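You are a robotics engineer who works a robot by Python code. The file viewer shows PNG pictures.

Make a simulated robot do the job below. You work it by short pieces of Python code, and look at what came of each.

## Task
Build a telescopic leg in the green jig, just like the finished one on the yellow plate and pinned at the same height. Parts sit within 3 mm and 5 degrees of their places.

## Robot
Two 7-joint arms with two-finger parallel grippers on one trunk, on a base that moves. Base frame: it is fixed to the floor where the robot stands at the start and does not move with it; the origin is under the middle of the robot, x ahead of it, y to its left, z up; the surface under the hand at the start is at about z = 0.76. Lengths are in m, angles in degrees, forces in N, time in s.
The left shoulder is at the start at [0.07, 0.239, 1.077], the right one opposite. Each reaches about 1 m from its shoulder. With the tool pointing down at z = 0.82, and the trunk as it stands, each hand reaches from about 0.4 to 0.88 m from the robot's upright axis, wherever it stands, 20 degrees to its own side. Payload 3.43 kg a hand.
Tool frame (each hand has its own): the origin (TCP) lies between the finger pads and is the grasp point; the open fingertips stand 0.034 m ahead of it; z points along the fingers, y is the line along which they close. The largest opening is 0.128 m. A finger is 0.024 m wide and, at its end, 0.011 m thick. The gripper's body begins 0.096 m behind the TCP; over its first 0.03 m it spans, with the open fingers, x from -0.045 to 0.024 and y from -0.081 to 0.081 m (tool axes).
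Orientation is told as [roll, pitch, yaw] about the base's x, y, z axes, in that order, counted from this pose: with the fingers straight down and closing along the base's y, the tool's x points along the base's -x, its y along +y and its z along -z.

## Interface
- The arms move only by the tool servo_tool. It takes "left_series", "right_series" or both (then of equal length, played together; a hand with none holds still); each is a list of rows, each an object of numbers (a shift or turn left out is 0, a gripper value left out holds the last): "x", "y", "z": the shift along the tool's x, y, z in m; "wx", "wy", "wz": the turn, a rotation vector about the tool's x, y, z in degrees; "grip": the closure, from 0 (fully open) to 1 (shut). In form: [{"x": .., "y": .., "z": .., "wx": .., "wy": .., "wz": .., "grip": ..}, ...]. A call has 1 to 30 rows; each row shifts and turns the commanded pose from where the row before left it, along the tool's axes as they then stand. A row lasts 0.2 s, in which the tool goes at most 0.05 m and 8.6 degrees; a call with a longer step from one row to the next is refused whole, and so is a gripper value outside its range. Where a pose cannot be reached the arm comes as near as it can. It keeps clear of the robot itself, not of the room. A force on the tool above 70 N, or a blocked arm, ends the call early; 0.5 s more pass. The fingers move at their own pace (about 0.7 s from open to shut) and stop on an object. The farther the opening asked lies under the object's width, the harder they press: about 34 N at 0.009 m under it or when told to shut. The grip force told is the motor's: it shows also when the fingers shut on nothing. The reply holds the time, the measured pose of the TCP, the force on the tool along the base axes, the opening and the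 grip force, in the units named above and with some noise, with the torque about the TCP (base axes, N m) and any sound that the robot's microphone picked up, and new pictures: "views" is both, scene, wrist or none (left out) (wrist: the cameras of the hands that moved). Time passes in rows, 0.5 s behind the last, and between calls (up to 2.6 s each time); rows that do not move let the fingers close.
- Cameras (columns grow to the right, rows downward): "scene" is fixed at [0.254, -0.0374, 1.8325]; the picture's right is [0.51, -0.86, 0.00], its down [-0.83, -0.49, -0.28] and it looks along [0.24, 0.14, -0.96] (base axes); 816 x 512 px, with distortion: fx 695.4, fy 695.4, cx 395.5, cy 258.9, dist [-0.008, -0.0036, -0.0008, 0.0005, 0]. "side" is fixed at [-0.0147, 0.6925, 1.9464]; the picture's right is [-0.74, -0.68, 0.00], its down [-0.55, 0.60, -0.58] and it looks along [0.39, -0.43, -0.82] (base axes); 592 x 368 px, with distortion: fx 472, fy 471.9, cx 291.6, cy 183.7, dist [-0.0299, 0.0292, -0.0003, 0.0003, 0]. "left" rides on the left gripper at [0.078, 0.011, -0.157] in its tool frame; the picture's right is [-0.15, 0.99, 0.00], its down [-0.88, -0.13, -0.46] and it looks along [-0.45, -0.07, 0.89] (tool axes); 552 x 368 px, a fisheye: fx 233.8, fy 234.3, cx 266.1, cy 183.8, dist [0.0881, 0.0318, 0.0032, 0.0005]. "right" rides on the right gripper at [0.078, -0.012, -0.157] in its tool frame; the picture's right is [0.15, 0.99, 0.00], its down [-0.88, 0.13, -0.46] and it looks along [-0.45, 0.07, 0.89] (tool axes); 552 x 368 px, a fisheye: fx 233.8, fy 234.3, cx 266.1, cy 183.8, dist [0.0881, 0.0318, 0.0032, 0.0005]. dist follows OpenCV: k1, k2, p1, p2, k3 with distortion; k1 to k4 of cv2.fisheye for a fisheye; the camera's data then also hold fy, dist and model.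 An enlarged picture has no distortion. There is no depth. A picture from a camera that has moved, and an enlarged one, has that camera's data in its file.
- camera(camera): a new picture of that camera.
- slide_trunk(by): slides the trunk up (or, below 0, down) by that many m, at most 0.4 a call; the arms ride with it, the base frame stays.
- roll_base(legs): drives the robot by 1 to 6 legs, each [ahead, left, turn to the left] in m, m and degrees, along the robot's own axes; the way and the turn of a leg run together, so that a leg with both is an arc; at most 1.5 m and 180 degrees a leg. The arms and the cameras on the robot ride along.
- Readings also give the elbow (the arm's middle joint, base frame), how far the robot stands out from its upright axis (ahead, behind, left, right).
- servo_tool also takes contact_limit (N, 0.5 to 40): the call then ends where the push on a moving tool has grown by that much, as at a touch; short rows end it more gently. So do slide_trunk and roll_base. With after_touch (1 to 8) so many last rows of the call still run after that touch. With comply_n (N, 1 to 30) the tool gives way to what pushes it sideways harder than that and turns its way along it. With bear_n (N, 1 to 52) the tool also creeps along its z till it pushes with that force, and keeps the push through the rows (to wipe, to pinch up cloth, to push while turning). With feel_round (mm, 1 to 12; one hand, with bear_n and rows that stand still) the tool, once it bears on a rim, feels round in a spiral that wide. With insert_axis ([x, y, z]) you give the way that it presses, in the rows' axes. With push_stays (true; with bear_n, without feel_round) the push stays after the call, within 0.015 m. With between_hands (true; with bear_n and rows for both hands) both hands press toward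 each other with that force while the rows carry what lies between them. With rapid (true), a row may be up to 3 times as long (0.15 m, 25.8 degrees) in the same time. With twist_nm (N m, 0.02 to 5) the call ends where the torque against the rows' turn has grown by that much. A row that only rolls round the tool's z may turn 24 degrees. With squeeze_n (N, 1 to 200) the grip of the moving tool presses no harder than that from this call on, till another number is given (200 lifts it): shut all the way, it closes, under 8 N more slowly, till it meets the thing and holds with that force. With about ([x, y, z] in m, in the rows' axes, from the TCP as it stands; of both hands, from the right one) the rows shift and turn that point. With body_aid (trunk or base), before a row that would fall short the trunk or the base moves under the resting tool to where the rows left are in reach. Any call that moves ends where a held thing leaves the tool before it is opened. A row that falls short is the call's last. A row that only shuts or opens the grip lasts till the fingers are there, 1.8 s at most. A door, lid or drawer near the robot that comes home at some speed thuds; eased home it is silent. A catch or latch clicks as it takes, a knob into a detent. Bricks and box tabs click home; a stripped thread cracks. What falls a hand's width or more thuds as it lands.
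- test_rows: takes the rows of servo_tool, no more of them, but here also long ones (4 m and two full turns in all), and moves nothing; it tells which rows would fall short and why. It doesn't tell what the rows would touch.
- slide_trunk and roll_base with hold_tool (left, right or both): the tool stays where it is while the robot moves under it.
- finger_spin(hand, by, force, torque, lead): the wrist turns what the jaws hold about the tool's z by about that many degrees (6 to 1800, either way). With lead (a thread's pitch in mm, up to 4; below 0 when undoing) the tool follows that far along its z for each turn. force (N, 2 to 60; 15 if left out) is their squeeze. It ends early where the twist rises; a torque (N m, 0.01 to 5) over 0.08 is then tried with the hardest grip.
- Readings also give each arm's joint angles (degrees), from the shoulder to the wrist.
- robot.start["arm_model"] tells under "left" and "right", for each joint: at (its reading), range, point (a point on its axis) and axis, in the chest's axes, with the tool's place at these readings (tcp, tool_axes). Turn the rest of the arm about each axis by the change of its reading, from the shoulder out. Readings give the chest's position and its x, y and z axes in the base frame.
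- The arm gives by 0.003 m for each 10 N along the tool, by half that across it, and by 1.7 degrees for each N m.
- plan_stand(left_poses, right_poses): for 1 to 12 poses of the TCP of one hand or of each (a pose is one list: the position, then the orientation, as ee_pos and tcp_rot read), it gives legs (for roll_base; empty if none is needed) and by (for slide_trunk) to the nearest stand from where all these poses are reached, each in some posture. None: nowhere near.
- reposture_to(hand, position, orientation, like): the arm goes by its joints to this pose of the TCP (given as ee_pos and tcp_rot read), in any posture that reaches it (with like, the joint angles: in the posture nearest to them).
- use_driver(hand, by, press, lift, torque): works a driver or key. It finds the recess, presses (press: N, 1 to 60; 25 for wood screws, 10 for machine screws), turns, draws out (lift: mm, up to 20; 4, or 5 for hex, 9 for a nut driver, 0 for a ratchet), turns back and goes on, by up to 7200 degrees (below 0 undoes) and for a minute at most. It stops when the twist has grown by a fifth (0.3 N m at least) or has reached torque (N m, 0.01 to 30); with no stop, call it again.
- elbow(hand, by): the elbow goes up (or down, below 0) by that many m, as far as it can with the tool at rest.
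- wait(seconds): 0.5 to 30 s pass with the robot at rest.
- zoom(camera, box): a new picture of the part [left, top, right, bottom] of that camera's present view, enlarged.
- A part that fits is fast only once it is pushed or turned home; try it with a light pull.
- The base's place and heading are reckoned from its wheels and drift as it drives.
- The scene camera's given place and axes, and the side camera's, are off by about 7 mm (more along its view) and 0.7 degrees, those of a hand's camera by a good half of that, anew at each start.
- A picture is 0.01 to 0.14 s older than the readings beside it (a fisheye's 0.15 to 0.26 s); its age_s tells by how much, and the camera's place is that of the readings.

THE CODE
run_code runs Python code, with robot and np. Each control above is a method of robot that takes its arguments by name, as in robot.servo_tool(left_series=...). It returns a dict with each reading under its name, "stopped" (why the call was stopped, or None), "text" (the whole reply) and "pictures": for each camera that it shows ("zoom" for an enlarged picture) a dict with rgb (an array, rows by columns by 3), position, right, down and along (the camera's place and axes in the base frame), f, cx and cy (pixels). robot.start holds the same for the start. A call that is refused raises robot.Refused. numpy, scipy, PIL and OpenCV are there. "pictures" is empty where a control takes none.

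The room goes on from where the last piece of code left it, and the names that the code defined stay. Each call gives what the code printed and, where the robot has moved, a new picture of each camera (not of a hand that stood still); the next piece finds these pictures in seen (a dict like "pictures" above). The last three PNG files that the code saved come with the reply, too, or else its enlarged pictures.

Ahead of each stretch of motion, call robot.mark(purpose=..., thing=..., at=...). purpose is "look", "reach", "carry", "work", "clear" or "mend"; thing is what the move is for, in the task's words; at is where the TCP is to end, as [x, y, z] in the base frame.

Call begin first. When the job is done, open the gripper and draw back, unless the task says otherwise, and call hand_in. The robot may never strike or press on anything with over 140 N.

Request:
begin()

```text
The code runs in /workdir/runs/start0.
time_s: 0.0
left_ee_pos: [0.5418, 0.2647, 1.0527]
left_tcp_rot: [0.1, 0.1, 0.0]
left_contact_force: [-0.4, 0.1, 0.0]
left_torque: [0.01, 0.04, -0.01]
left_opening: 0.1277
left_grip_force: 0.0
left_joint angles: [99.1, 45.8, -67.8, 106.7, -74.5, 115.2, -114.3]
left_elbow: [0.3863, 0.5253, 1.1401]
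right_ee_pos: [0.4717, -0.2238, 1.1099]
right_tcp_rot: [0.0, 0.1, -0.2]
right_contact_force: [-0.2, -0.1, 0.7]
right_torque: [-0.01, -0.02, -0.01]
right_opening: 0.128
right_grip_force: 0.1
right_joint angles: [107.7, 43.3, -67.4, 113.4, -62.1, 115.1, -100.8]
right_elbow: [0.3809, -0.5087, 1.1934]
trunk travel left (down, up): [-0.557, 0.383]
robot x, y, heading: [0.0001, 0.0034, 0.1]
stands out: [0.595, 0.299, 0.607, 0.591]
chest position: [0.0047, 0.0005, 1.0766]
chest axes: [[1.0, 0.0, -0.0039], [0.0, 1.0, -0.0001], [0.0039, 0.0001, 1.0]]
at 0 s; pictures: scene, right, left, side
```

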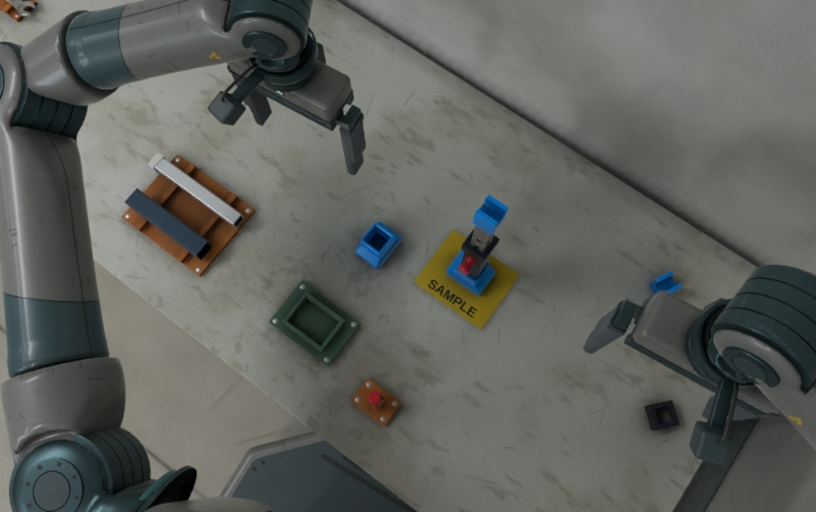

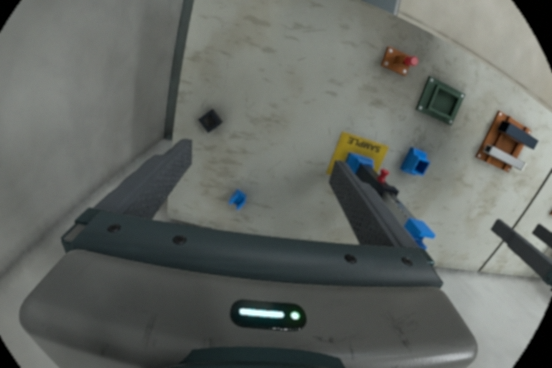

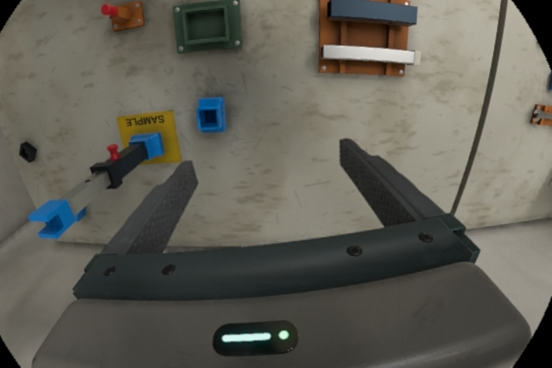

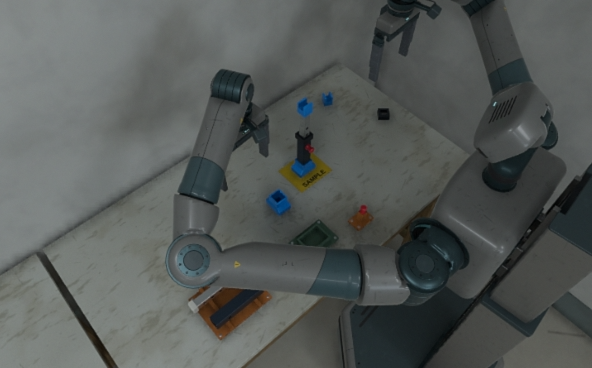

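```python
from PIL import Image
import cv2
print(robot.start.keys())
print({k:(v if k!='rgb' else v.shape) for k,v in robot.start['pictures']['scene'].items()})
print(robot.start['arm_model'])
Z={}
def zoom(name,cam,box):
    r=robot.zoom(camera=cam,box=box)
    p=r['pictures']['zoom']; Z[name]=p
    Image.fromarray(p['rgb']).save(name+'.png')
    print(name,{k:(v if k!='rgb' else v.shape) for k,v in p.items()})
    return p
zoom('sample_scene','scene',[410,185,540,315])
zoom('sample_side','side',[260,90,360,195])
zoom('sample_left','left',[20,100,190,250])
```

```text
dict_keys(['stopped', 'text', 'time_s', 'left_ee_pos', 'left_tcp_rot', 'left_contact_force', 'left_torque', 'left_opening', 'left_grip_force', 'left_joint angles', 'left_elbow', 'right_ee_pos', 'right_tcp_rot', 'right_contact_force', 'right_torque', 'right_opening', 'right_grip_force', 'right_joint angles', 'right_elbow', 'trunk travel left (down, up)', 'robot x, y, heading', 'stands out', 'chest position', 'chest axes', 'pictures', 'arm_model'])
{'position': array([ 0.254 , -0.0374,  1.8325]), 'right': array([ 0.5096, -0.8604,  0.    ]), 'down': array([-0.826 , -0.4892, -0.28  ]), 'along': array([ 0.241 ,  0.1427, -0.96  ]), 'f': 695.4, 'cx': 395.5, 'cy': 258.9, 'fy': 695.4, 'dist': array([-0.008 , -0.0036, -0.0008,  0.0005,  0.    ]), 'model': 'radial', 'age_s': 0.053, 'rgb': (512, 816, 3)}
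{'left': {'at': [99.12, 45.75, -67.76, 106.74, -74.52, 115.18, -114.26], 'range': [[-66.0, 170.0], [-23.0, 147.0], [-147.0, 147.0], [2.0, 144.0], [-164.0, 164.0], [-115.0, 115.0], [-172.0, 172.0]], 'point': [[0.0657, 0.1632, 0.0006], [0.0657, 0.2393, 0.0007], [0.1542, 0.3314, 0.0152], [0.38, 0.5251, 0.0649], [0.4469, 0.4526, 0.1191], [0.5315, 0.2638, 0.217], [0.5318, 0.2638, 0.1621]], 'axis': [[0.0, -1.0, -0.0001], [-0.1624, -0.0001, 0.9867], [-0.6885, -0.7163, -0.1134], [0.4178, -0.2639, -0.8694], [-0.3694, 0.8249, -0.428], [0.9114, 0.4114, 0.0062], [-0.0068, -0.0001, 1.0]], 'slides': [False, False, False, False, False, False, False], 'tcp': [0.5331, 0.2638, -0.0189], 'tool_axes': [[-1.0, -0.0006, -0.0068], [-0.0006, 1.0, 0.0001], [0.0068, 0.0001, -1.0]]}, 'right': {'at': [107.74, 43.26, -67.36, 113.43, -62.11, 115.11, -100.77], 'range': [[-66.0, 170.0], [-23.0, 147.0], [-147.0, 147.0], [2.0, 144.0], [-164.0, 164.0], [-115.0, 115.0], [-172.0, 172.0]], 'point': [[0.0657, -0.1634, 0.0006], [0.0657, -0.2396, 0.0006], [0.1548, -0.3276, 0.0295], [0.3783, -0.5112, 0.1151], [0.4234, -0.4273, 0.175], [0.4617, -0.2237, 0.2724], [0.4621, -0.2237, 0.2174]], 'axis': [[0.0, -1.0, -0.0001], [0.3084, 0.0001, -0.9512], [0.6928, -0.6853, 0.2245], [-0.5356, -0.2804, 0.7965], [0.1677, 0.8891, 0.4258], [-0.9821, 0.1884, -0.0067], [0.0069, 0.0003, -1.0]], 'slides': [False, False, False, False, False, False, False], 'tcp': [0.4634, -0.2237, 0.0364], 'tool_axes': [[-1.0, 0.0016, -0.0069], [0.0016, 1.0, 0.0003], [0.0069, 0.0003, -1.0]]}}
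sample_scene {'position': array([ 0.254 , -0.0374,  1.8325]), 'right': array([ 0.5096, -0.8604,  0.    ]), 'down': array([-0.826 , -0.4892, -0.28  ]), 'along': array([ 0.241 ,  0.1427, -0.96  ]), 'f': 2726.9, 'cx': 96.1, 'cy': 289.7, 'age_s': 0.053, 'rgb': (510, 816, 3)}
sample_side {'position': array([-0.0147,  0.6925,  1.9464]), 'right': array([-0.7371, -0.6758,  0.    ]), 'down': array([-0.552 ,  0.6021, -0.5769]), 'along': array([ 0.3898, -0.4252, -0.8168]), 'f': 1675.3, 'cx': 230.5, 'cy': 333.1, 'age_s': 0.024, 'rgb': (373, 592, 3)}
sample_left {'position': array([0.4639, 0.2753, 1.2107]), 'right': array([ 0.1461,  0.9892, -0.0016]), 'down': array([ 0.8816, -0.1295,  0.4539]), 'along': array([ 0.4488, -0.0678, -0.891 ]), 'f': 495.4, 'cx': 717.5, 'cy': 302.7, 'age_s': 0.161, 'rgb': (552, 552, 3)}
at 0 s; pictures: sample_scene.png, sample_side.png, sample_left.png
```

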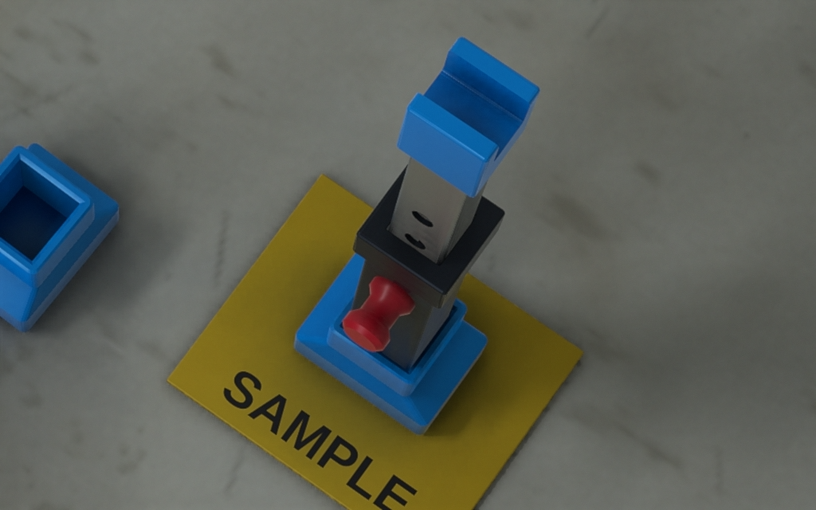

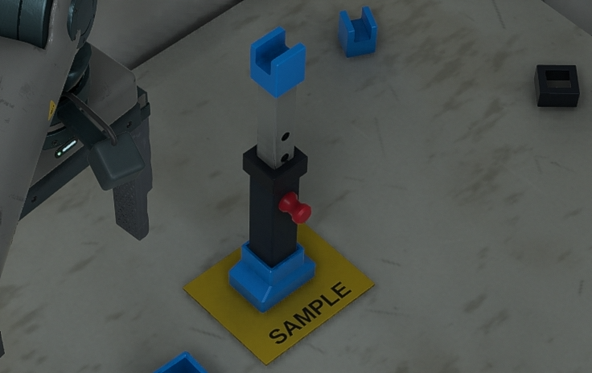

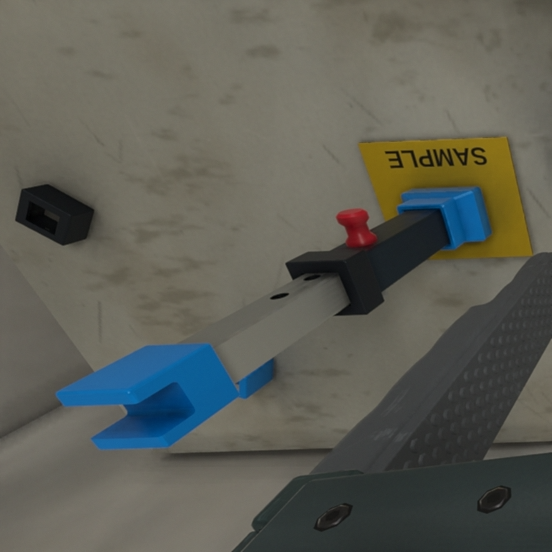

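```python
zoom('tubes_scene','scene',[115,145,265,280])
zoom('tubes_left','left',[305,0,435,85])
zoom('jig_scene','scene',[262,275,372,370])
```

```text
tubes_scene {'position': array([ 0.254 , -0.0374,  1.8325]), 'right': array([ 0.5096, -0.8604,  0.    ]), 'down': array([-0.826 , -0.4892, -0.28  ]), 'along': array([ 0.241 ,  0.1427, -0.96  ]), 'f': 2621.5, 'cx': 1183.7, 'cy': 429.7, 'age_s': 0.053, 'rgb': (510, 816, 3)}
tubes_left {'position': array([0.4639, 0.2753, 1.2107]), 'right': array([ 0.1461,  0.9892, -0.0016]), 'down': array([ 0.8816, -0.1295,  0.4539]), 'along': array([ 0.4488, -0.0678, -0.891 ]), 'f': 696.5, 'cx': -122.1, 'cy': 796.1, 'age_s': 0.161, 'rgb': (552, 552, 3)}
jig_scene {'position': array([ 0.254 , -0.0374,  1.8325]), 'right': array([ 0.5096, -0.8604,  0.    ]), 'down': array([-0.826 , -0.4892, -0.28  ]), 'along': array([ 0.241 ,  0.1427, -0.96  ]), 'f': 3729.6, 'cx': 829.3, 'cy': -86.5, 'age_s': 0.053, 'rgb': (510, 816, 3)}
at 0 s; pictures: tubes_scene.png, tubes_left.png, jig_scene.png
```

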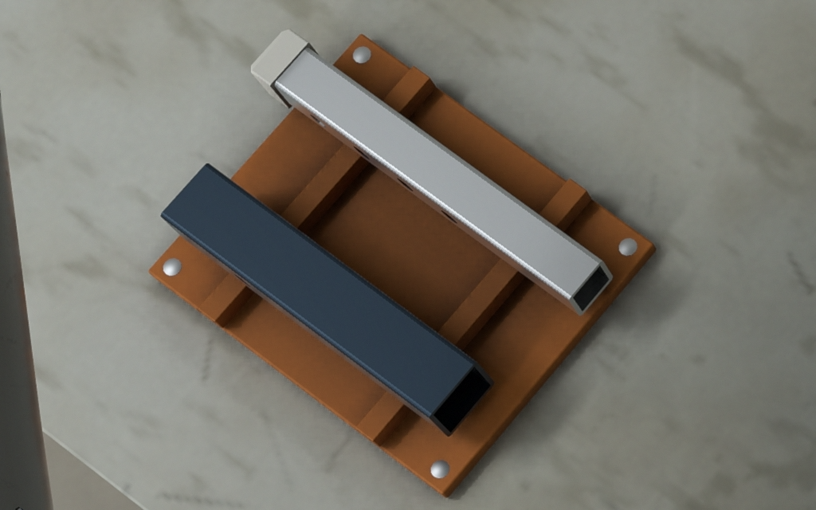

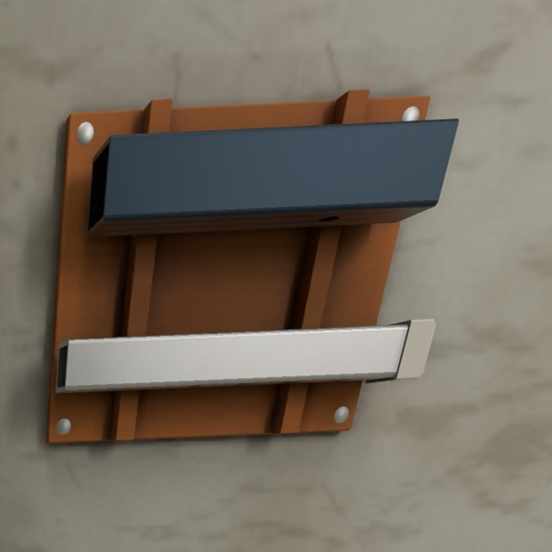

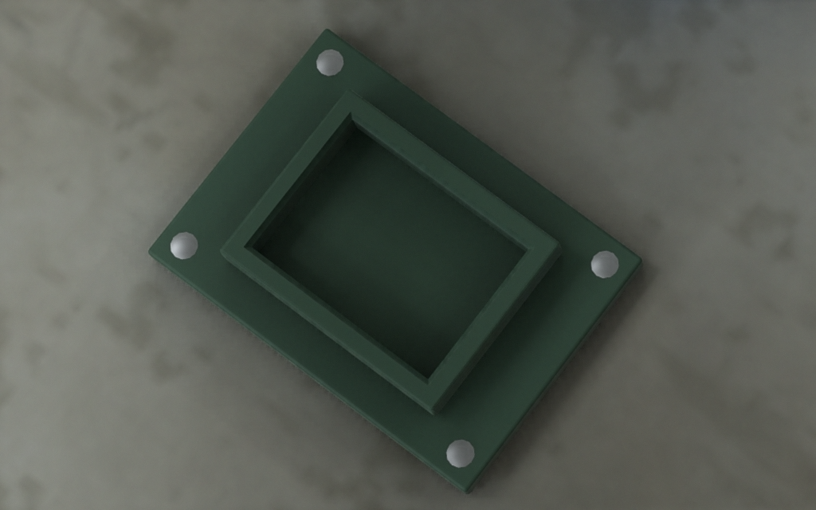

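```python
zoom('foot_scene','scene',[340,210,420,280])
zoom('pin_scene','scene',[340,370,415,435])
zoom('collar_scene','scene',[625,385,700,445])
```

```text
foot_scene {'position': array([ 0.254 , -0.0374,  1.8325]), 'right': array([ 0.5096, -0.8604,  0.    ]), 'down': array([-0.826 , -0.4892, -0.28  ]), 'along': array([ 0.241 ,  0.1427, -0.96  ]), 'f': 5065.7, 'cx': 520.7, 'cy': 356.3, 'age_s': 0.053, 'rgb': (510, 816, 3)}
pin_scene {'position': array([ 0.254 , -0.0374,  1.8325]), 'right': array([ 0.5096, -0.8604,  0.    ]), 'down': array([-0.826 , -0.4892, -0.28  ]), 'along': array([ 0.241 ,  0.1427, -0.96  ]), 'f': 5439.9, 'cx': 548.9, 'cy': -869.4, 'age_s': 0.053, 'rgb': (510, 816, 3)}
collar_scene {'position': array([ 0.254 , -0.0374,  1.8325]), 'right': array([ 0.5096, -0.8604,  0.    ]), 'down': array([-0.826 , -0.4892, -0.28  ]), 'along': array([ 0.241 ,  0.1427, -0.96  ]), 'f': 5873.9, 'cx': -1851.0, 'cy': -1067.1, 'age_s': 0.053, 'rgb': (510, 816, 3)}
at 0 s; pictures: foot_scene.png, pin_scene.png, collar_scene.png
```

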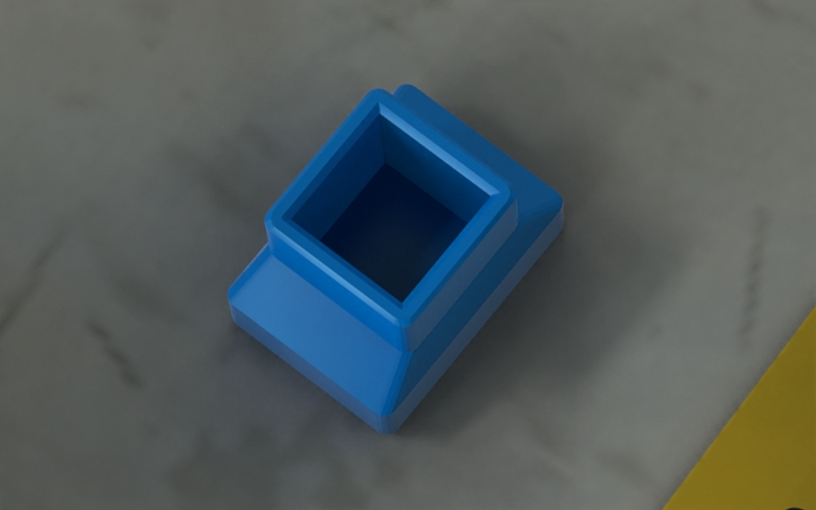

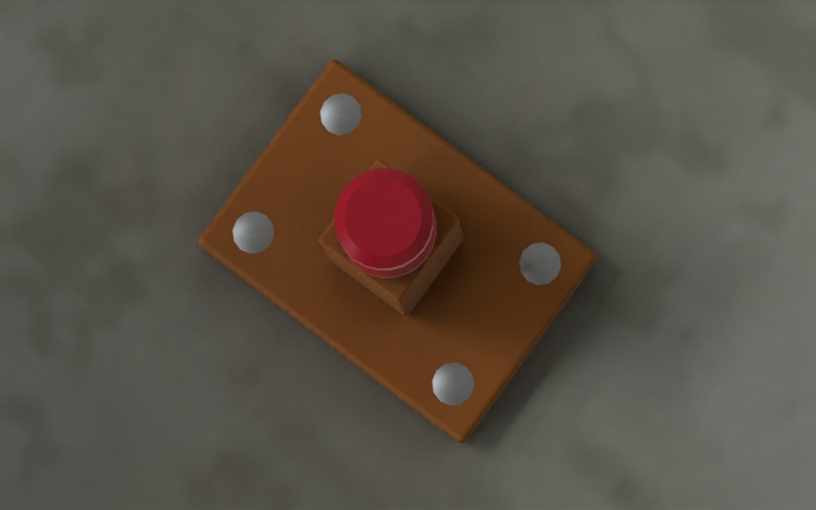

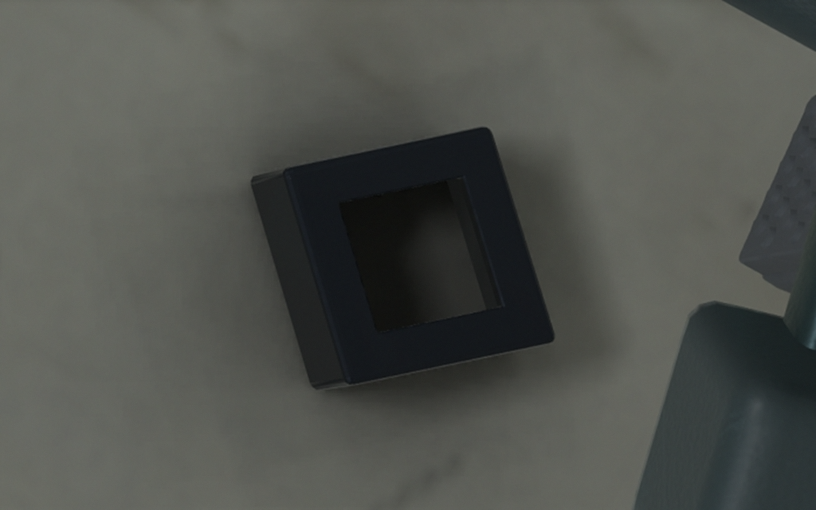

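```python
zoom('tubes_side','side',[175,270,285,345])
zoom('pin_side','side',[335,195,390,240])
zoom('head_side','side',[310,80,400,130])
```

```text
tubes_side {'position': array([-0.0147,  0.6925,  1.9464]), 'right': array([-0.7371, -0.6758,  0.    ]), 'down': array([-0.552 ,  0.6021, -0.5769]), 'along': array([ 0.3898, -0.4252, -0.8168]), 'f': 2324.9, 'cx': 600.8, 'cy': -425.7, 'age_s': 0.024, 'rgb': (373, 592, 3)}
pin_side {'position': array([-0.0147,  0.6925,  1.9464]), 'right': array([-0.7371, -0.6758,  0.    ]), 'down': array([-0.552 ,  0.6021, -0.5769]), 'along': array([ 0.3898, -0.4252, -0.8168]), 'f': 3901.9, 'cx': -290.7, 'cy': -93.4, 'age_s': 0.024, 'rgb': (373, 592, 3)}
head_side {'position': array([-0.0147,  0.6925,  1.9464]), 'right': array([-0.7371, -0.6758,  0.    ]), 'down': array([-0.552 ,  0.6021, -0.5769]), 'along': array([ 0.3898, -0.4252, -0.8168]), 'f': 3097.5, 'cx': -121.0, 'cy': 703.9, 'age_s': 0.024, 'rgb': (373, 592, 3)}
at 0 s; pictures: tubes_side.png, pin_side.png, head_side.png
```

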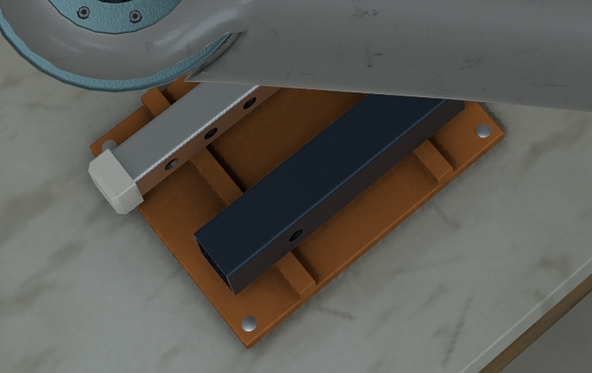

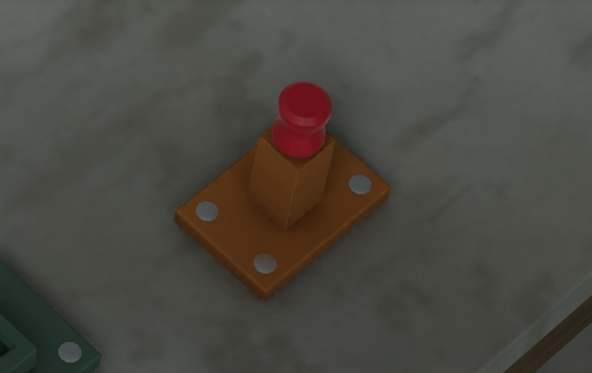

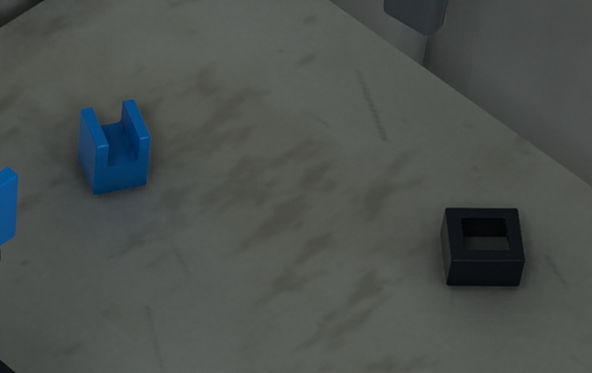

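```python
zoom('sample_right','right',[320,120,450,260])
zoom('jig_right','right',[375,40,475,135])
zoom('collar_right','right',[180,100,290,215])
```

```text
sample_right {'position': array([ 0.396 , -0.2351,  1.2656]), 'right': array([-1.446e-01,  9.895e-01, -1.000e-04]), 'down': array([0.8812, 0.1289, 0.4549]), 'along': array([ 0.4501,  0.0656, -0.8906]), 'f': 772.5, 'cx': -178.8, 'cy': 250.2, 'age_s': 0.19, 'rgb': (552, 552, 3)}
jig_right {'position': array([ 0.396 , -0.2351,  1.2656]), 'right': array([-1.446e-01,  9.895e-01, -1.000e-04]), 'down': array([0.8812, 0.1289, 0.4549]), 'along': array([ 0.4501,  0.0656, -0.8906]), 'f': 774.7, 'cx': -385.0, 'cy': 683.6, 'age_s': 0.19, 'rgb': (552, 552, 3)}
collar_right {'position': array([ 0.396 , -0.2351,  1.2656]), 'right': array([-1.446e-01,  9.895e-01, -1.000e-04]), 'down': array([0.8812, 0.1289, 0.4549]), 'along': array([ 0.4501,  0.0656, -0.8906]), 'f': 1061.5, 'cx': 428.4, 'cy': 404.9, 'age_s': 0.19, 'rgb': (552, 552, 3)}
at 0 s; pictures: sample_right.png, jig_right.png, collar_right.png
```

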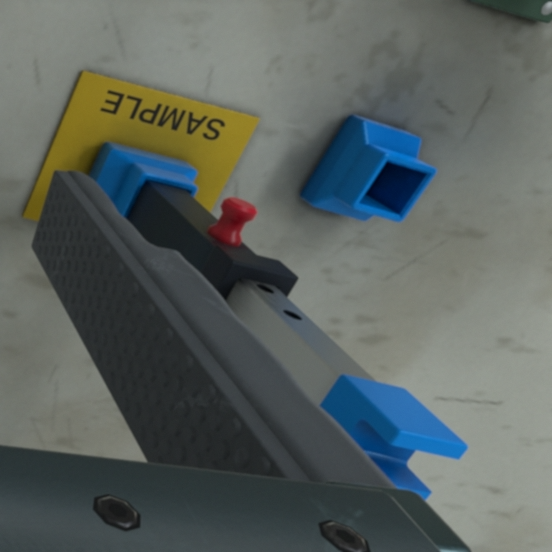

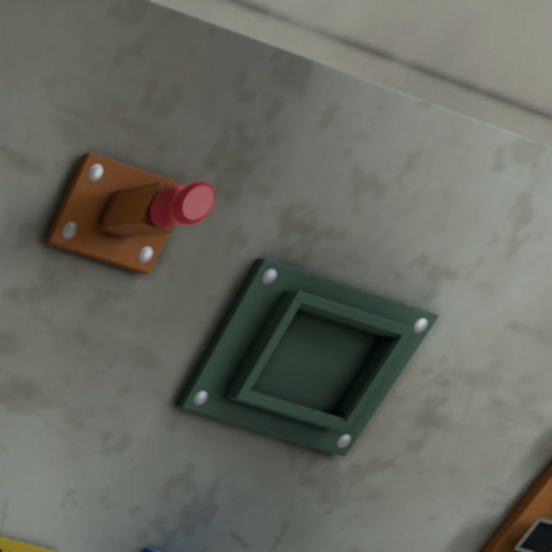

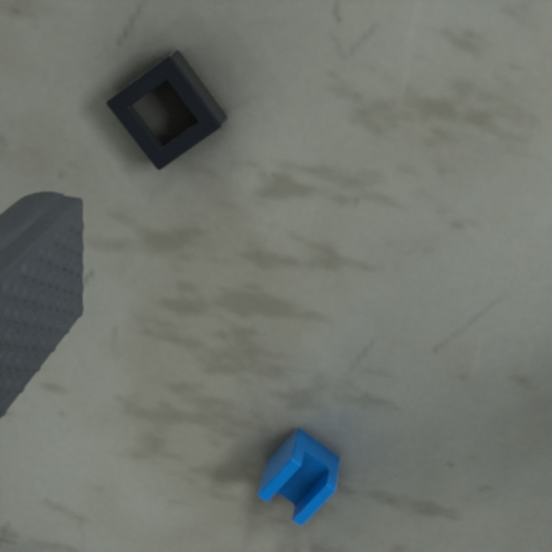

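```python
zoom('jig_left','left',[165,0,250,62])
zoom('pin_left','left',[92,0,152,42])
zoom('foot_left','left',[180,85,245,145])
```

```text
jig_left {'position': array([0.4639, 0.2753, 1.2107]), 'right': array([ 0.1461,  0.9892, -0.0016]), 'down': array([ 0.8816, -0.1295,  0.4539]), 'along': array([ 0.4488, -0.0678, -0.891 ]), 'f': 1211.3, 'cx': 640.9, 'cy': 1194.7, 'age_s': 0.161, 'rgb': (552, 552, 3)}
pin_left {'position': array([0.4639, 0.2753, 1.2107]), 'right': array([ 0.1461,  0.9892, -0.0016]), 'down': array([ 0.8816, -0.1295,  0.4539]), 'along': array([ 0.4488, -0.0678, -0.891 ]), 'f': 1259.8, 'cx': 1267.2, 'cy': 1387.2, 'age_s': 0.161, 'rgb': (552, 552, 3)}
foot_left {'position': array([0.4639, 0.2753, 1.2107]), 'right': array([ 0.1461,  0.9892, -0.0016]), 'down': array([ 0.8816, -0.1295,  0.4539]), 'along': array([ 0.4488, -0.0678, -0.891 ]), 'f': 1797.7, 'cx': 715.7, 'cy': 835.7, 'age_s': 0.161, 'rgb': (552, 552, 3)}
at 0 s; pictures: jig_left.png, pin_left.png, foot_left.png
```

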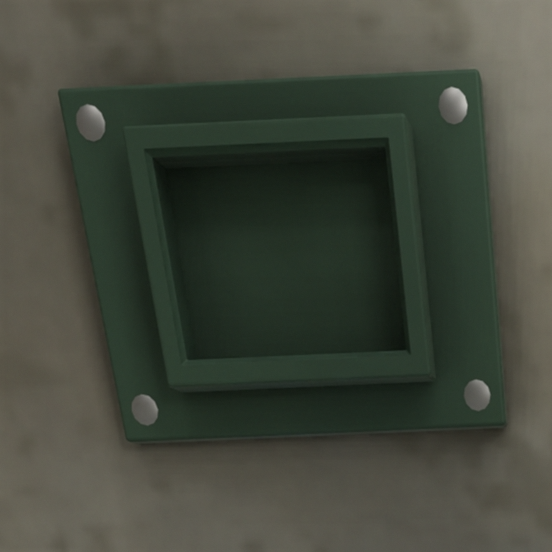

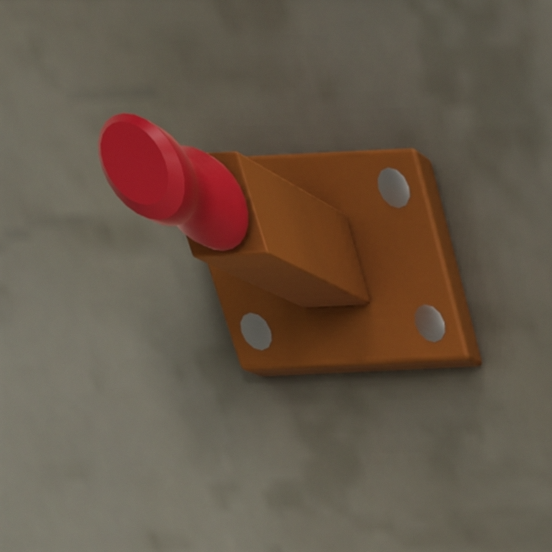

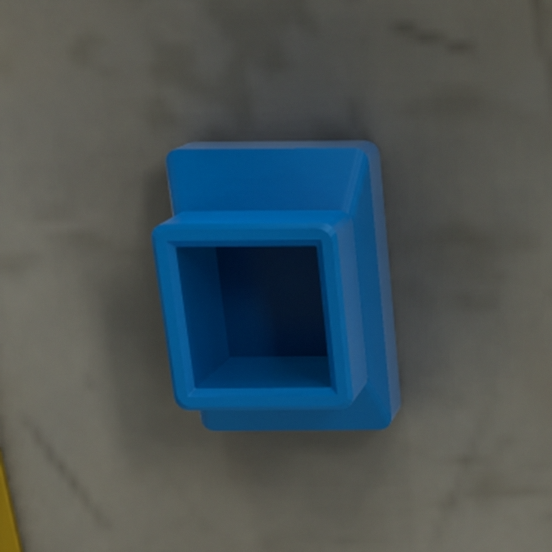

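```python
zoom('head_scene','scene',[635,255,700,305])
zoom('sampletop_side','side',[280,92,335,160])
zoom('tubes_right','right',[468,100,545,180])
```

```text
head_scene {'position': array([ 0.254 , -0.0374,  1.8325]), 'right': array([ 0.5096, -0.8604,  0.    ]), 'down': array([-0.826 , -0.4892, -0.28  ]), 'along': array([ 0.241 ,  0.1427, -0.96  ]), 'f': 7081.8, 'cx': -2364.5, 'cy': 38.8, 'age_s': 0.053, 'rgb': (510, 816, 3)}
sampletop_side {'position': array([-0.0147,  0.6925,  1.9464]), 'right': array([-0.7371, -0.6758,  0.    ]), 'down': array([-0.552 ,  0.6021, -0.5769]), 'along': array([ 0.3898, -0.4252, -0.8168]), 'f': 2588.6, 'cx': 208.7, 'cy': 503.3, 'age_s': 0.024, 'rgb': (373, 592, 3)}
tubes_right {'position': array([ 0.396 , -0.2351,  1.2656]), 'right': array([-1.446e-01,  9.895e-01, -1.000e-04]), 'down': array([0.8812, 0.1289, 0.4549]), 'along': array([ 0.4501,  0.0656, -0.8906]), 'f': 732.1, 'cx': -763.1, 'cy': 480.1, 'age_s': 0.19, 'rgb': (552, 552, 3)}
at 0 s; pictures: head_scene.png, sampletop_side.png, tubes_right.png
```

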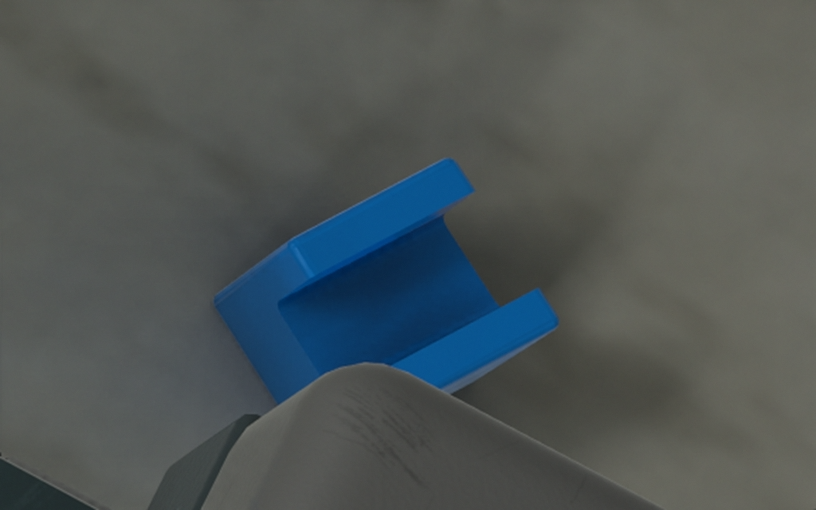

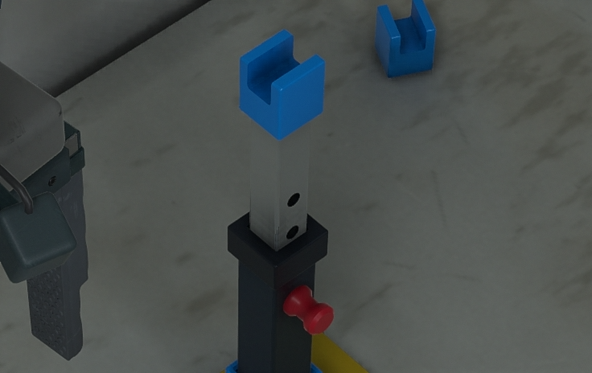

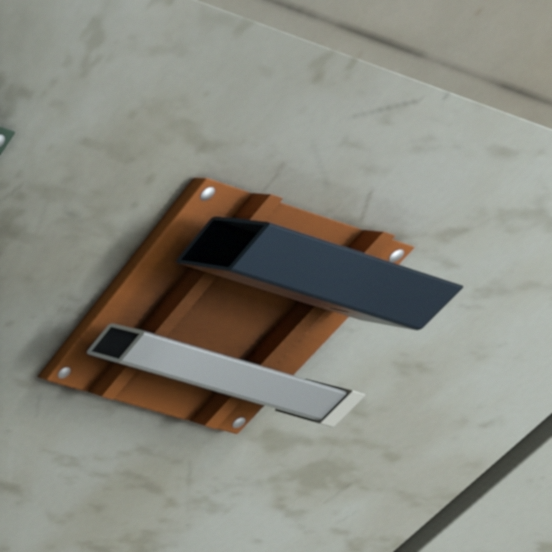

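```python
from scipy.spatial.transform import Rotation as Rot, Slerp
from scipy.optimize import least_squares
np.set_printoptions(precision=4,suppress=True,linewidth=160)
CAMOF={n:n.split('_')[-1] for n in Z}
CORR={c:np.zeros(6) for c in ['scene','side','left','right']}
def zoom(name,cam,box,save=True):
    r=robot.zoom(camera=cam,box=[int(round(b)) for b in box])
    p=r['pictures']['zoom']; Z[name]=p; CAMOF[name]=cam
    if save: Image.fromarray(p['rgb']).save(name+'.png')
    return p
def campose(name,corr=None):
    p=Z[name]; c=(corr or CORR)[CAMOF[name]]
    R=np.array([p['right'],p['down'],p['along']],float).T
    u,s,vt=np.linalg.svd(R); R=u@vt
    return R@Rot.from_rotvec(c[3:]).as_matrix(), np.array(p['position'])+R@c[:3]
def proj(name,P,corr=None):
    R,t=campose(name,corr); p=Z[name]
    q=(np.asarray(P,float)-t)@R
    if p.get('model')=='fisheye':
        r=np.hypot(q[...,0],q[...,1]); th=np.arctan2(r,q[...,2]); k=p['dist']
        td=th*(1+k[0]*th**2+k[1]*th**4+k[2]*th**6+k[3]*th**8)
        return np.stack([p['f']*td*q[...,0]/r+p['cx'],p['fy']*td*q[...,1]/r+p['cy']],-1)
    x=q[...,0]/q[...,2]; y=q[...,1]/q[...,2]
    if 'dist' in p:
        k=p['dist']; r2=x*x+y*y; g=1+k[0]*r2+k[1]*r2*r2
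        x,y=x*g+2*k[2]*x*y+k[3]*(r2+2*x*x), y*g+k[2]*(r2+2*y*y)+2*k[3]*x*y
    return np.stack([p['f']*x+p['cx'],p.get('fy',p['f'])*y+p['cy']],-1)
def ray(name,uv,corr=None):
    R,t=campose(name,corr); p=Z[name]
    d=R@np.array([(uv[0]-p['cx'])/p['f'],(uv[1]-p['cy'])/p['f'],1]); return t,d/np.linalg.norm(d)
def onz(name,uv,z):
    t,d=ray(name,uv); return t+d*(z-t[2])/d[2]
def tri(o,corr=None,v=False):
    A=np.zeros((3,3));b=np.zeros(3)
    for n,uv in o.items():
        t,d=ray(n,uv,corr); M=np.eye(3)-np.outer(d,d); A+=M;b+=M@t
    P=np.linalg.solve(A,b)
    if v: return P,{n:np.round(proj(n,P)-uv,1).tolist() for n,uv in o.items()}
    return P
OBS={
'jfl':{'jig_scene':(330,62),'jig_left':(477,395),'jig_right':(344,441)},
'jnl':{'jig_scene':(184,245),'jig_left':(453,105),'jig_right':(421,325)},
'jfr':{'jig_scene':(604.5,264),'jig_left':(145,410),'jig_right':(201,398)},
'jnr':{'jig_scene':(460,453),'jig_left':(90.5,122),'jig_right':(270,276),'pin_side':(69.5,352)},
'pfl':{'pin_scene':(341,114),'pin_left':(430,323),'jig_right':(146,255),'pin_side':(207,211)},
'pnl':{'pin_scene':(253,232),'pin_left':(393.5,187),'pin_side':(265,263)},
'pfr':{'pin_scene':(540,263),'pin_left':(256,331),'jig_right':(69.5,230)},
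'pnr':{'pin_scene':(453,384),'jig_right':(96,172),'pin_side':(360,184)},
'tfl':{'tubes_scene':(362,55),'tubes_left':(341,415),'tubes_right':(239,423)},
'tnl':{'tubes_scene':(172,267),'tubes_side':(249,324),'tubes_right':(397,256)},
'tfr':{'tubes_scene':(628,247),'tubes_left':(63.5,426),'tubes_right':(64,373)},
'tnr':{'tubes_scene':(439,469),'tubes_left':(85,132),'tubes_right':(208,192),'tubes_side':(483.5,131)},
'sfl':{'sample_scene':(322,174),'sample_side':(184,288)},
'snl':{'sample_scene':(167,381),'sample_side':(267,364),'sample_left':(507,137),'sample_right':(260,117)},
'sfr':{'sample_scene':(583,353),'sample_right':(24,216)},
'snr':{'sample_side':(375,285),'sample_left':(359,142),'sample_right':(82,71)},
'sh1':{'sample_scene':(422.5,218),'sampletop_side':(293.5,199.5),'sample_left':(279.5,296),'sample_right':(292.5,315)},
'sh2':{'sample_scene':(415.5,240.5),'sampletop_side':(292.5,232.5),'sample_left':(312,277),'sample_right':(265.5,288.5)},
'pintop':{'pin_scene':(384,215),'pin_left':(135,164),'jig_right':(198,202),'pin_side':(305,101)},
}
def bundle(v=True):
    names=list(OBS); cams=list(CORR)
    x0=np.concatenate([np.concatenate([CORR[c] for c in cams])]+[tri(OBS[n]) for n in names])
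    def res(x):
        corr={c:x[6*i:6*i+6] for i,c in enumerate(cams)}; r=[]
        for c in cams:
            s=np.array([.005,.005,.008,.008,.008,.008]) if c in('scene','side') else np.array([.0025,.0025,.004,.0045,.0045,.0045])
            r+=list(corr[c]/s)
        for i,n in enumerate(names):
            P=x[24+3*i:27+3*i]
            for im,uv in OBS[n].items():
                p=Z[im]; dep=(P-p['position'])@p['along']
                s=np.hypot(0.7,(0.0003 if CAMOF[im] in('left','right') else 0.0001)*p['f']/dep)
                r+=list((proj(im,P,corr)-uv)/s)
        return np.array(r)
    s=least_squares(res,x0,x_scale=0.001,loss='soft_l1',f_scale=2)
    for i,c in enumerate(cams): CORR[c]=s.x[6*i:6*i+6]
    global PTS
    PTS={n:s.x[24+3*i:27+3*i] for i,n in enumerate(names)}
    sd=np.sqrt(np.diag(np.linalg.inv(s.jac.T@s.jac)))
    for i,c in enumerate(cams): print(c,CORR[c][:3]*1000,np.degrees(CORR[c][3:]),'sd',np.round(sd[6*i:6*i+3]*1000,1))
    if v:
        for i,n in enumerate(names): print(n,PTS[n],np.round(sd[24+3*i:27+3*i]*1000,1),{im:np.round(proj(im,PTS[n])-uv,1).tolist() for im,uv in OBS[n].items()})
bundle()
print(robot.start['pictures']['left'].get('model'))
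```

```text
scene [ 2.8843  1.4257 -0.6136] [ 0.2836 -0.3344  0.5345] sd [2.7 2.5 3.9]
side [ 0.7796  0.5306 -2.7996] [-0.1512 -0.1762  0.1518] sd [3.4 3.8 5.4]
left [-0.4732 -0.2245  6.1237] [-0.13    0.126  -0.0161] sd [2.1 1.8 3.4]
right [ 1.3614  0.6662 -4.8024] [ 0.2285 -0.1828 -0.1435] sd [2.3 1.9 3.3]
jfl [0.4107 0.2319 0.7623] [2.6 2.4 4.5] {'jig_scene': [0.0, -0.0], 'jig_left': [0.0, 0.1], 'jig_right': [0.1, -0.2]}
jnl [0.3426 0.2392 0.7625] [2.6 2.4 4.5] {'jig_scene': [-0.2, 0.1], 'jig_left': [-0.2, 0.1], 'jig_right': [-0.1, 0.4]}
jfr [0.3996 0.13   0.7627] [2.6 2.3 4.5] {'jig_scene': [0.2, -0.3], 'jig_left': [0.2, -0.4], 'jig_right': [-0.1, -0.4]}
jnr [0.3315 0.1373 0.7628] [2.6 2.3 4.5] {'jig_scene': [-0.0, 0.1], 'jig_left': [0.1, 0.0], 'jig_right': [0.0, 0.1], 'pin_side': [-0.1, -0.1]}
pfl [0.3314 0.0614 0.7629] [2.6 2.3 4.5] {'pin_scene': [0.0, -0.3], 'pin_left': [0.0, -0.1], 'jig_right': [-0.3, -0.8], 'pin_side': [-0.0, -0.0]}
pnl [0.3034 0.0645 0.7631] [2.6 2.3 4.5] {'pin_scene': [0.1, -0.0], 'pin_left': [-0.1, -0.1], 'pin_side': [-0.1, 0.1]}
pfr [0.3262 0.0134 0.7632] [2.6 2.3 4.5] {'pin_scene': [0.3, -0.0], 'pin_left': [0.4, -0.1], 'jig_right': [0.4, -0.3]}
pnr [0.2982 0.0164 0.7632] [2.6 2.3 4.5] {'pin_scene': [0.0, -0.3], 'jig_right': [-0.0, 0.0], 'pin_side': [0.4, 0.1]}
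tfl [0.4918 0.5325 0.7613] [3.  3.5 4.9] {'tubes_scene': [0.1, -0.3], 'tubes_left': [-0.1, -0.3], 'tubes_right': [-0.0, -0.2]}
tnl [0.3677 0.5463 0.7608] [2.9 3.4 4.8] {'tubes_scene': [-0.2, -0.1], 'tubes_side': [-0.1, -0.2], 'tubes_right': [-0.2, -0.5]}
tfr [0.4751 0.3787 0.7616] [2.8 2.8 4.7] {'tubes_scene': [-0.1, -0.1], 'tubes_left': [-0.2, 0.3], 'tubes_right': [0.1, -0.5]}
tnr [0.3507 0.3923 0.7615] [2.7 2.8 4.6] {'tubes_scene': [0.3, 0.5], 'tubes_left': [0.3, 0.0], 'tubes_right': [0.3, 1.0], 'tubes_side': [0.0, 0.2]}
sfl [0.6162 0.0716 0.757 ] [3.  2.4 4.9] {'sample_scene': [-0.1, 0.4], 'sample_side': [-0.7, -0.4]}
snl [0.5067 0.0833 0.7571] [2.7 2.3 4.6] {'sample_scene': [-0.1, -0.0], 'sample_side': [-0.3, 0.6], 'sample_left': [-1.0, -0.4], 'sample_right': [-0.2, 0.8]}
sfr [ 0.601  -0.0576  0.7602] [3.  2.5 4.9] {'sample_scene': [-0.1, 0.1], 'sample_right': [-0.1, 0.4]}
snr [ 0.4932 -0.0458  0.756 ] [2.7 2.4 4.6] {'sample_side': [0.0, -0.3], 'sample_left': [0.3, 0.7], 'sample_right': [0.2, -0.8]}
sh1 [0.5526 0.0139 0.9564] [2.5 2.1 3.7] {'sample_scene': [0.3, -0.2], 'sampletop_side': [0.1, 0.4], 'sample_left': [-0.1, -0.2], 'sample_right': [0.2, 0.2]}
sh2 [0.5526 0.0138 0.9311] [2.5 2.1 3.8] {'sample_scene': [-0.2, 0.1], 'sampletop_side': [0.1, 0.0], 'sample_left': [0.0, 0.3], 'sample_right': [-0.1, 0.2]}
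pintop [0.315  0.0391 0.8271] [2.5 2.2 4.2] {'pin_scene': [-0.4, 0.4], 'pin_left': [0.3, 0.3], 'jig_right': [-0.0, 0.6], 'pin_side': [0.1, -0.4]}
fisheye
at 0 s; pictures: none, as the robot has not moved
```

```python
YAW=-6.25
def Rz(a): return Rot.from_euler('z',a,degrees=True).as_matrix()
def T(n,**o):
    P,e=tri(o,v=True); print(n,P,'jigframe',Rz(-YAW)@P,e); return P
f=[T('foot fl',foot_scene=(380,113),foot_left=(332,388)),T('foot fr',foot_scene=(491,196),foot_left=(195,388)),
T('foot nr',foot_scene=(402,303),foot_left=(175,247)),T('foot nl',foot_scene=(290,220),foot_left=(317,246))]
print(np.mean(f,0))
T('out fl',tubes_scene=(208,163),tubes_left=(437,203),tubes_right=(422,329),tubes_side=(194,236))
T('out nl',tubes_scene=(161,215),tubes_left=(459,119),tubes_right=(464,286),tubes_side=(230,277))
T('out fr',tubes_scene=(477,364),tubes_left=(103,219),tubes_right=(231,268))
T('out nr',tubes_scene=(431,418),tubes_left=(109,136),tubes_right=(268,223))
T('out fr bot',tubes_scene=(494,383),tubes_left=(87,235),tubes_right=(179,261))
T('in fr',tubes_scene=(605,260),tubes_left=(65,388),tubes_right=(121,362))
T('in nr',tubes_scene=(570,298),tubes_left=(68,340),tubes_right=(141,331))
T('in fr bot',tubes_scene=(613,277),tubes_left=(56,392),tubes_right=(86,352))
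T('in fl',tubes_scene=(307,48),tubes_left=(396,373),tubes_right=(321,418))
T('in nl',tubes_scene=(274,84),tubes_left=(408,324),tubes_right=(350,391))
T('plug fl',tubes_scene=(289,29),tubes_left=(423,377),tubes_right=(334,426))
T('plug nl',tubes_scene=(251,68),tubes_left=(436,320),tubes_right=(366,394))
j=[T('jig fl',jig_scene=(351,112),jig_left=(411,351),jig_right=(347,418)),T('jig fr',jig_scene=(531,249),jig_left=(186,361),jig_right=(251,390)),
T('jig nr',jig_scene=(428,383),jig_left=(146,149),jig_right=(301,305)),T('jig nl',jig_scene=(245,247),jig_left=(389,138),jig_right=(402,337))]
print(np.mean(j,0))
T('s collar nl',sample_scene=(357,233),sample_left=(346,261),sampletop_side=(277,262),sample_right=(298,279))
T('s collar nr',sample_scene=(444,294),sample_left=(287,263),sampletop_side=(327,231))
T('s collar fl',sample_left=(363,314),sampletop_side=(228,227))
T('s head nl',sample_scene=(411,104),sample_left=(138,386),sampletop_side=(278,82),sample_right=(467,448))
T('s head nr',sample_scene=(488,159),sample_left=(56,393),sampletop_side=(324,59),sample_right=(403,431))
T('s head fl',sample_scene=(462,37),sample_left=(168,447),sampletop_side=(240,54))
T('s head bot nl',sample_scene=(398,146),sample_left=(212,345),sampletop_side=(279,139),sample_right=(403,388))
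T('s pin',sample_scene=(364,336),sampletop_side=(320,319),sample_left=(352,213))
```

```text
foot fl [0.5477 0.1752 0.7984] jigframe [0.5253 0.2338 0.7984] {'foot_scene': [0.4, -0.5], 'foot_left': [-0.0, -0.6]}
foot fr [0.5431 0.1448 0.799 ] jigframe [0.5241 0.2031 0.799 ] {'foot_scene': [0.2, -0.3], 'foot_left': [-0.0, -0.3]}
foot nr [0.5128 0.1491 0.7993] jigframe [0.4935 0.204  0.7993] {'foot_scene': [0.4, -0.4], 'foot_left': [0.0, -0.6]}
foot nl [0.5171 0.1795 0.7986] jigframe [0.4945 0.2347 0.7986] {'foot_scene': [0.7, -0.7], 'foot_left': [0.1, -1.0]}
[0.5302 0.1621 0.7988]
out fl [0.4085 0.5398 0.8005] jigframe [0.3473 0.5811 0.8005] {'tubes_scene': [-2.0, 0.8], 'tubes_left': [-0.0, -0.4], 'tubes_right': [-1.5, 0.2], 'tubes_side': [-0.6, -1.2]}
out nl [0.3798 0.5423 0.8008] jigframe [0.3185 0.5804 0.8008] {'tubes_scene': [-0.3, 0.3], 'tubes_left': [-1.2, -0.9], 'tubes_right': [0.3, -0.5], 'tubes_side': [-2.0, -0.7]}
out fr [0.3921 0.3891 0.8012] jigframe [0.3474 0.4295 0.8012] {'tubes_scene': [-1.2, -0.0], 'tubes_left': [-0.7, -1.0], 'tubes_right': [-1.2, 1.1]}
out nr [0.3639 0.3921 0.8007] jigframe [0.319  0.4294 0.8007] {'tubes_scene': [0.2, -0.6], 'tubes_left': [-0.1, 0.3], 'tubes_right': [0.3, -0.5]}
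out fr bot [0.3925 0.3894 0.7733] jigframe [0.3478 0.4298 0.7733] {'tubes_scene': [-0.7, 0.2], 'tubes_left': [-0.4, -0.2], 'tubes_right': [-0.4, 0.5]}
in fr [0.4577 0.3714 0.7949] jigframe [0.4146 0.4191 0.7949] {'tubes_scene': [-2.3, 0.6], 'tubes_left': [-1.4, 1.4], 'tubes_right': [-0.1, 0.4]}
in nr [0.4369 0.3751 0.7911] jigframe [0.3935 0.4205 0.7911] {'tubes_scene': [-0.1, 1.8], 'tubes_left': [0.3, 1.1], 'tubes_right': [0.5, 0.4]}
in fr bot [0.4579 0.3729 0.771 ] jigframe [0.4146 0.4205 0.771 ] {'tubes_scene': [-0.6, 0.8], 'tubes_left': [-0.1, 0.3], 'tubes_right': [-0.1, 0.5]}
in fl [0.4748 0.5384 0.7931] jigframe [0.4134 0.5869 0.7931] {'tubes_scene': [-1.3, 0.8], 'tubes_left': [-0.8, 0.0], 'tubes_right': [-0.4, 0.9]}
in nl [0.4539 0.54   0.7941] jigframe [0.3925 0.5862 0.7941] {'tubes_scene': [-0.4, 0.4], 'tubes_left': [0.1, -0.7], 'tubes_right': [-0.6, 0.7]}
plug fl [0.4784 0.5508 0.794 ] jigframe [0.4156 0.5996 0.794 ] {'tubes_scene': [-2.2, -0.9], 'tubes_left': [-2.7, 0.0], 'tubes_right': [0.0, 0.7]}
plug nl [0.4545 0.5532 0.7939] jigframe [0.3916 0.5994 0.7939] {'tubes_scene': [-1.2, 1.4], 'tubes_left': [-0.5, 0.2], 'tubes_right': [-0.4, 1.1]}
jig fl [0.3985 0.2157 0.7736] jigframe [0.3727 0.2578 0.7736] {'jig_scene': [-2.0, 2.3], 'jig_left': [-0.7, -0.2], 'jig_right': [-0.7, 1.6]}
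jig fr [0.3912 0.1493 0.7737] jigframe [0.3726 0.191  0.7737] {'jig_scene': [-1.2, -0.9], 'jig_left': [-0.9, -0.6], 'jig_right': [-0.6, 0.1]}
jig nr [0.3433 0.154  0.7744] jigframe [0.3245 0.1905 0.7744] {'jig_scene': [0.0, -0.9], 'jig_left': [0.3, 2.4], 'jig_right': [0.7, -1.4]}
jig nl [0.3505 0.221  0.7742] jigframe [0.3243 0.2578 0.7742] {'jig_scene': [-0.5, -1.8], 'jig_left': [-0.6, 1.4], 'jig_right': [0.3, -1.2]}
[0.3709 0.185  0.774 ]
s collar nl [0.5475 0.0325 0.9253] jigframe [0.5407 0.0919 0.9253] {'sample_scene': [2.3, -0.8], 'sample_left': [-2.6, 0.7], 'sampletop_side': [-1.1, 3.4], 'sample_right': [0.7, 0.0]}
s collar nr [ 0.5435 -0.0036  0.9239] jigframe [0.5406 0.0556 0.9239] {'sample_scene': [0.8, -1.6], 'sample_left': [-0.6, -0.2], 'sampletop_side': [0.4, 0.9]}
s collar fl [0.5803 0.0332 0.9313] jigframe [0.5733 0.0962 0.9313] {'sample_left': [0.4, -0.7], 'sampletop_side': [-0.2, -1.0]}
s head nl [0.552  0.0286 1.0478] jigframe [0.5456 0.0885 1.0478] {'sample_scene': [0.4, -0.1], 'sample_left': [-7.4, 6.7], 'sampletop_side': [0.5, 7.6], 'sample_right': [-2.0, 1.2]}
s head nr [0.5475 0.0003 1.049 ] jigframe [0.5442 0.0599 1.049 ] {'sample_scene': [-1.4, -0.5], 'sample_left': [-2.6, 0.8], 'sampletop_side': [0.6, 2.0], 'sample_right': [-1.9, 1.8]}
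s head fl [0.5796 0.0253 1.0488] jigframe [0.5734 0.0883 1.0488] {'sample_scene': [1.7, -2.1], 'sample_left': [-2.2, 1.0], 'sampletop_side': [0.3, 2.6]}
s head bot nl [0.5512 0.0285 1.0128] jigframe [0.5448 0.0883 1.0128] {'sample_scene': [1.2, -1.3], 'sample_left': [-2.0, -1.1], 'sampletop_side': [-0.3, 1.7], 'sample_right': [-0.3, 1.4]}
s pin [0.5287 0.016  0.8807] jigframe [0.5238 0.0735 0.8807] {'sample_scene': [-0.1, -1.8], 'sampletop_side': [1.5, 1.8], 'sample_left': [-0.5, 1.1]}
at 0 s; pictures: none, as the robot has not moved
```

```python
def show(name,out=None,g=0.6,s=1,box=None):
    im=Z[name]['rgb']
    if box: im=im[box[1]:box[3],box[0]:box[2]]
    im=(255*(im/255.)**g).astype(np.uint8)
    if s!=1: im=cv2.resize(im,None,fx=s,fy=s,interpolation=cv2.INTER_CUBIC)
    Image.fromarray(im).save((out or name)+'.png')
for c in ['scene','side','left','right']:
    Z['s0_'+c]=robot.start['pictures'][c]; CAMOF['s0_'+c]=c
zoom('room_side','side',[296,0,592,190],False); show('room_side',s=1.6)
show('s0_right',s=2,g=0.8); show('s0_side',s=2)
```

```text
at 0 s; pictures: room_side.png, s0_right.png, s0_side.png
```

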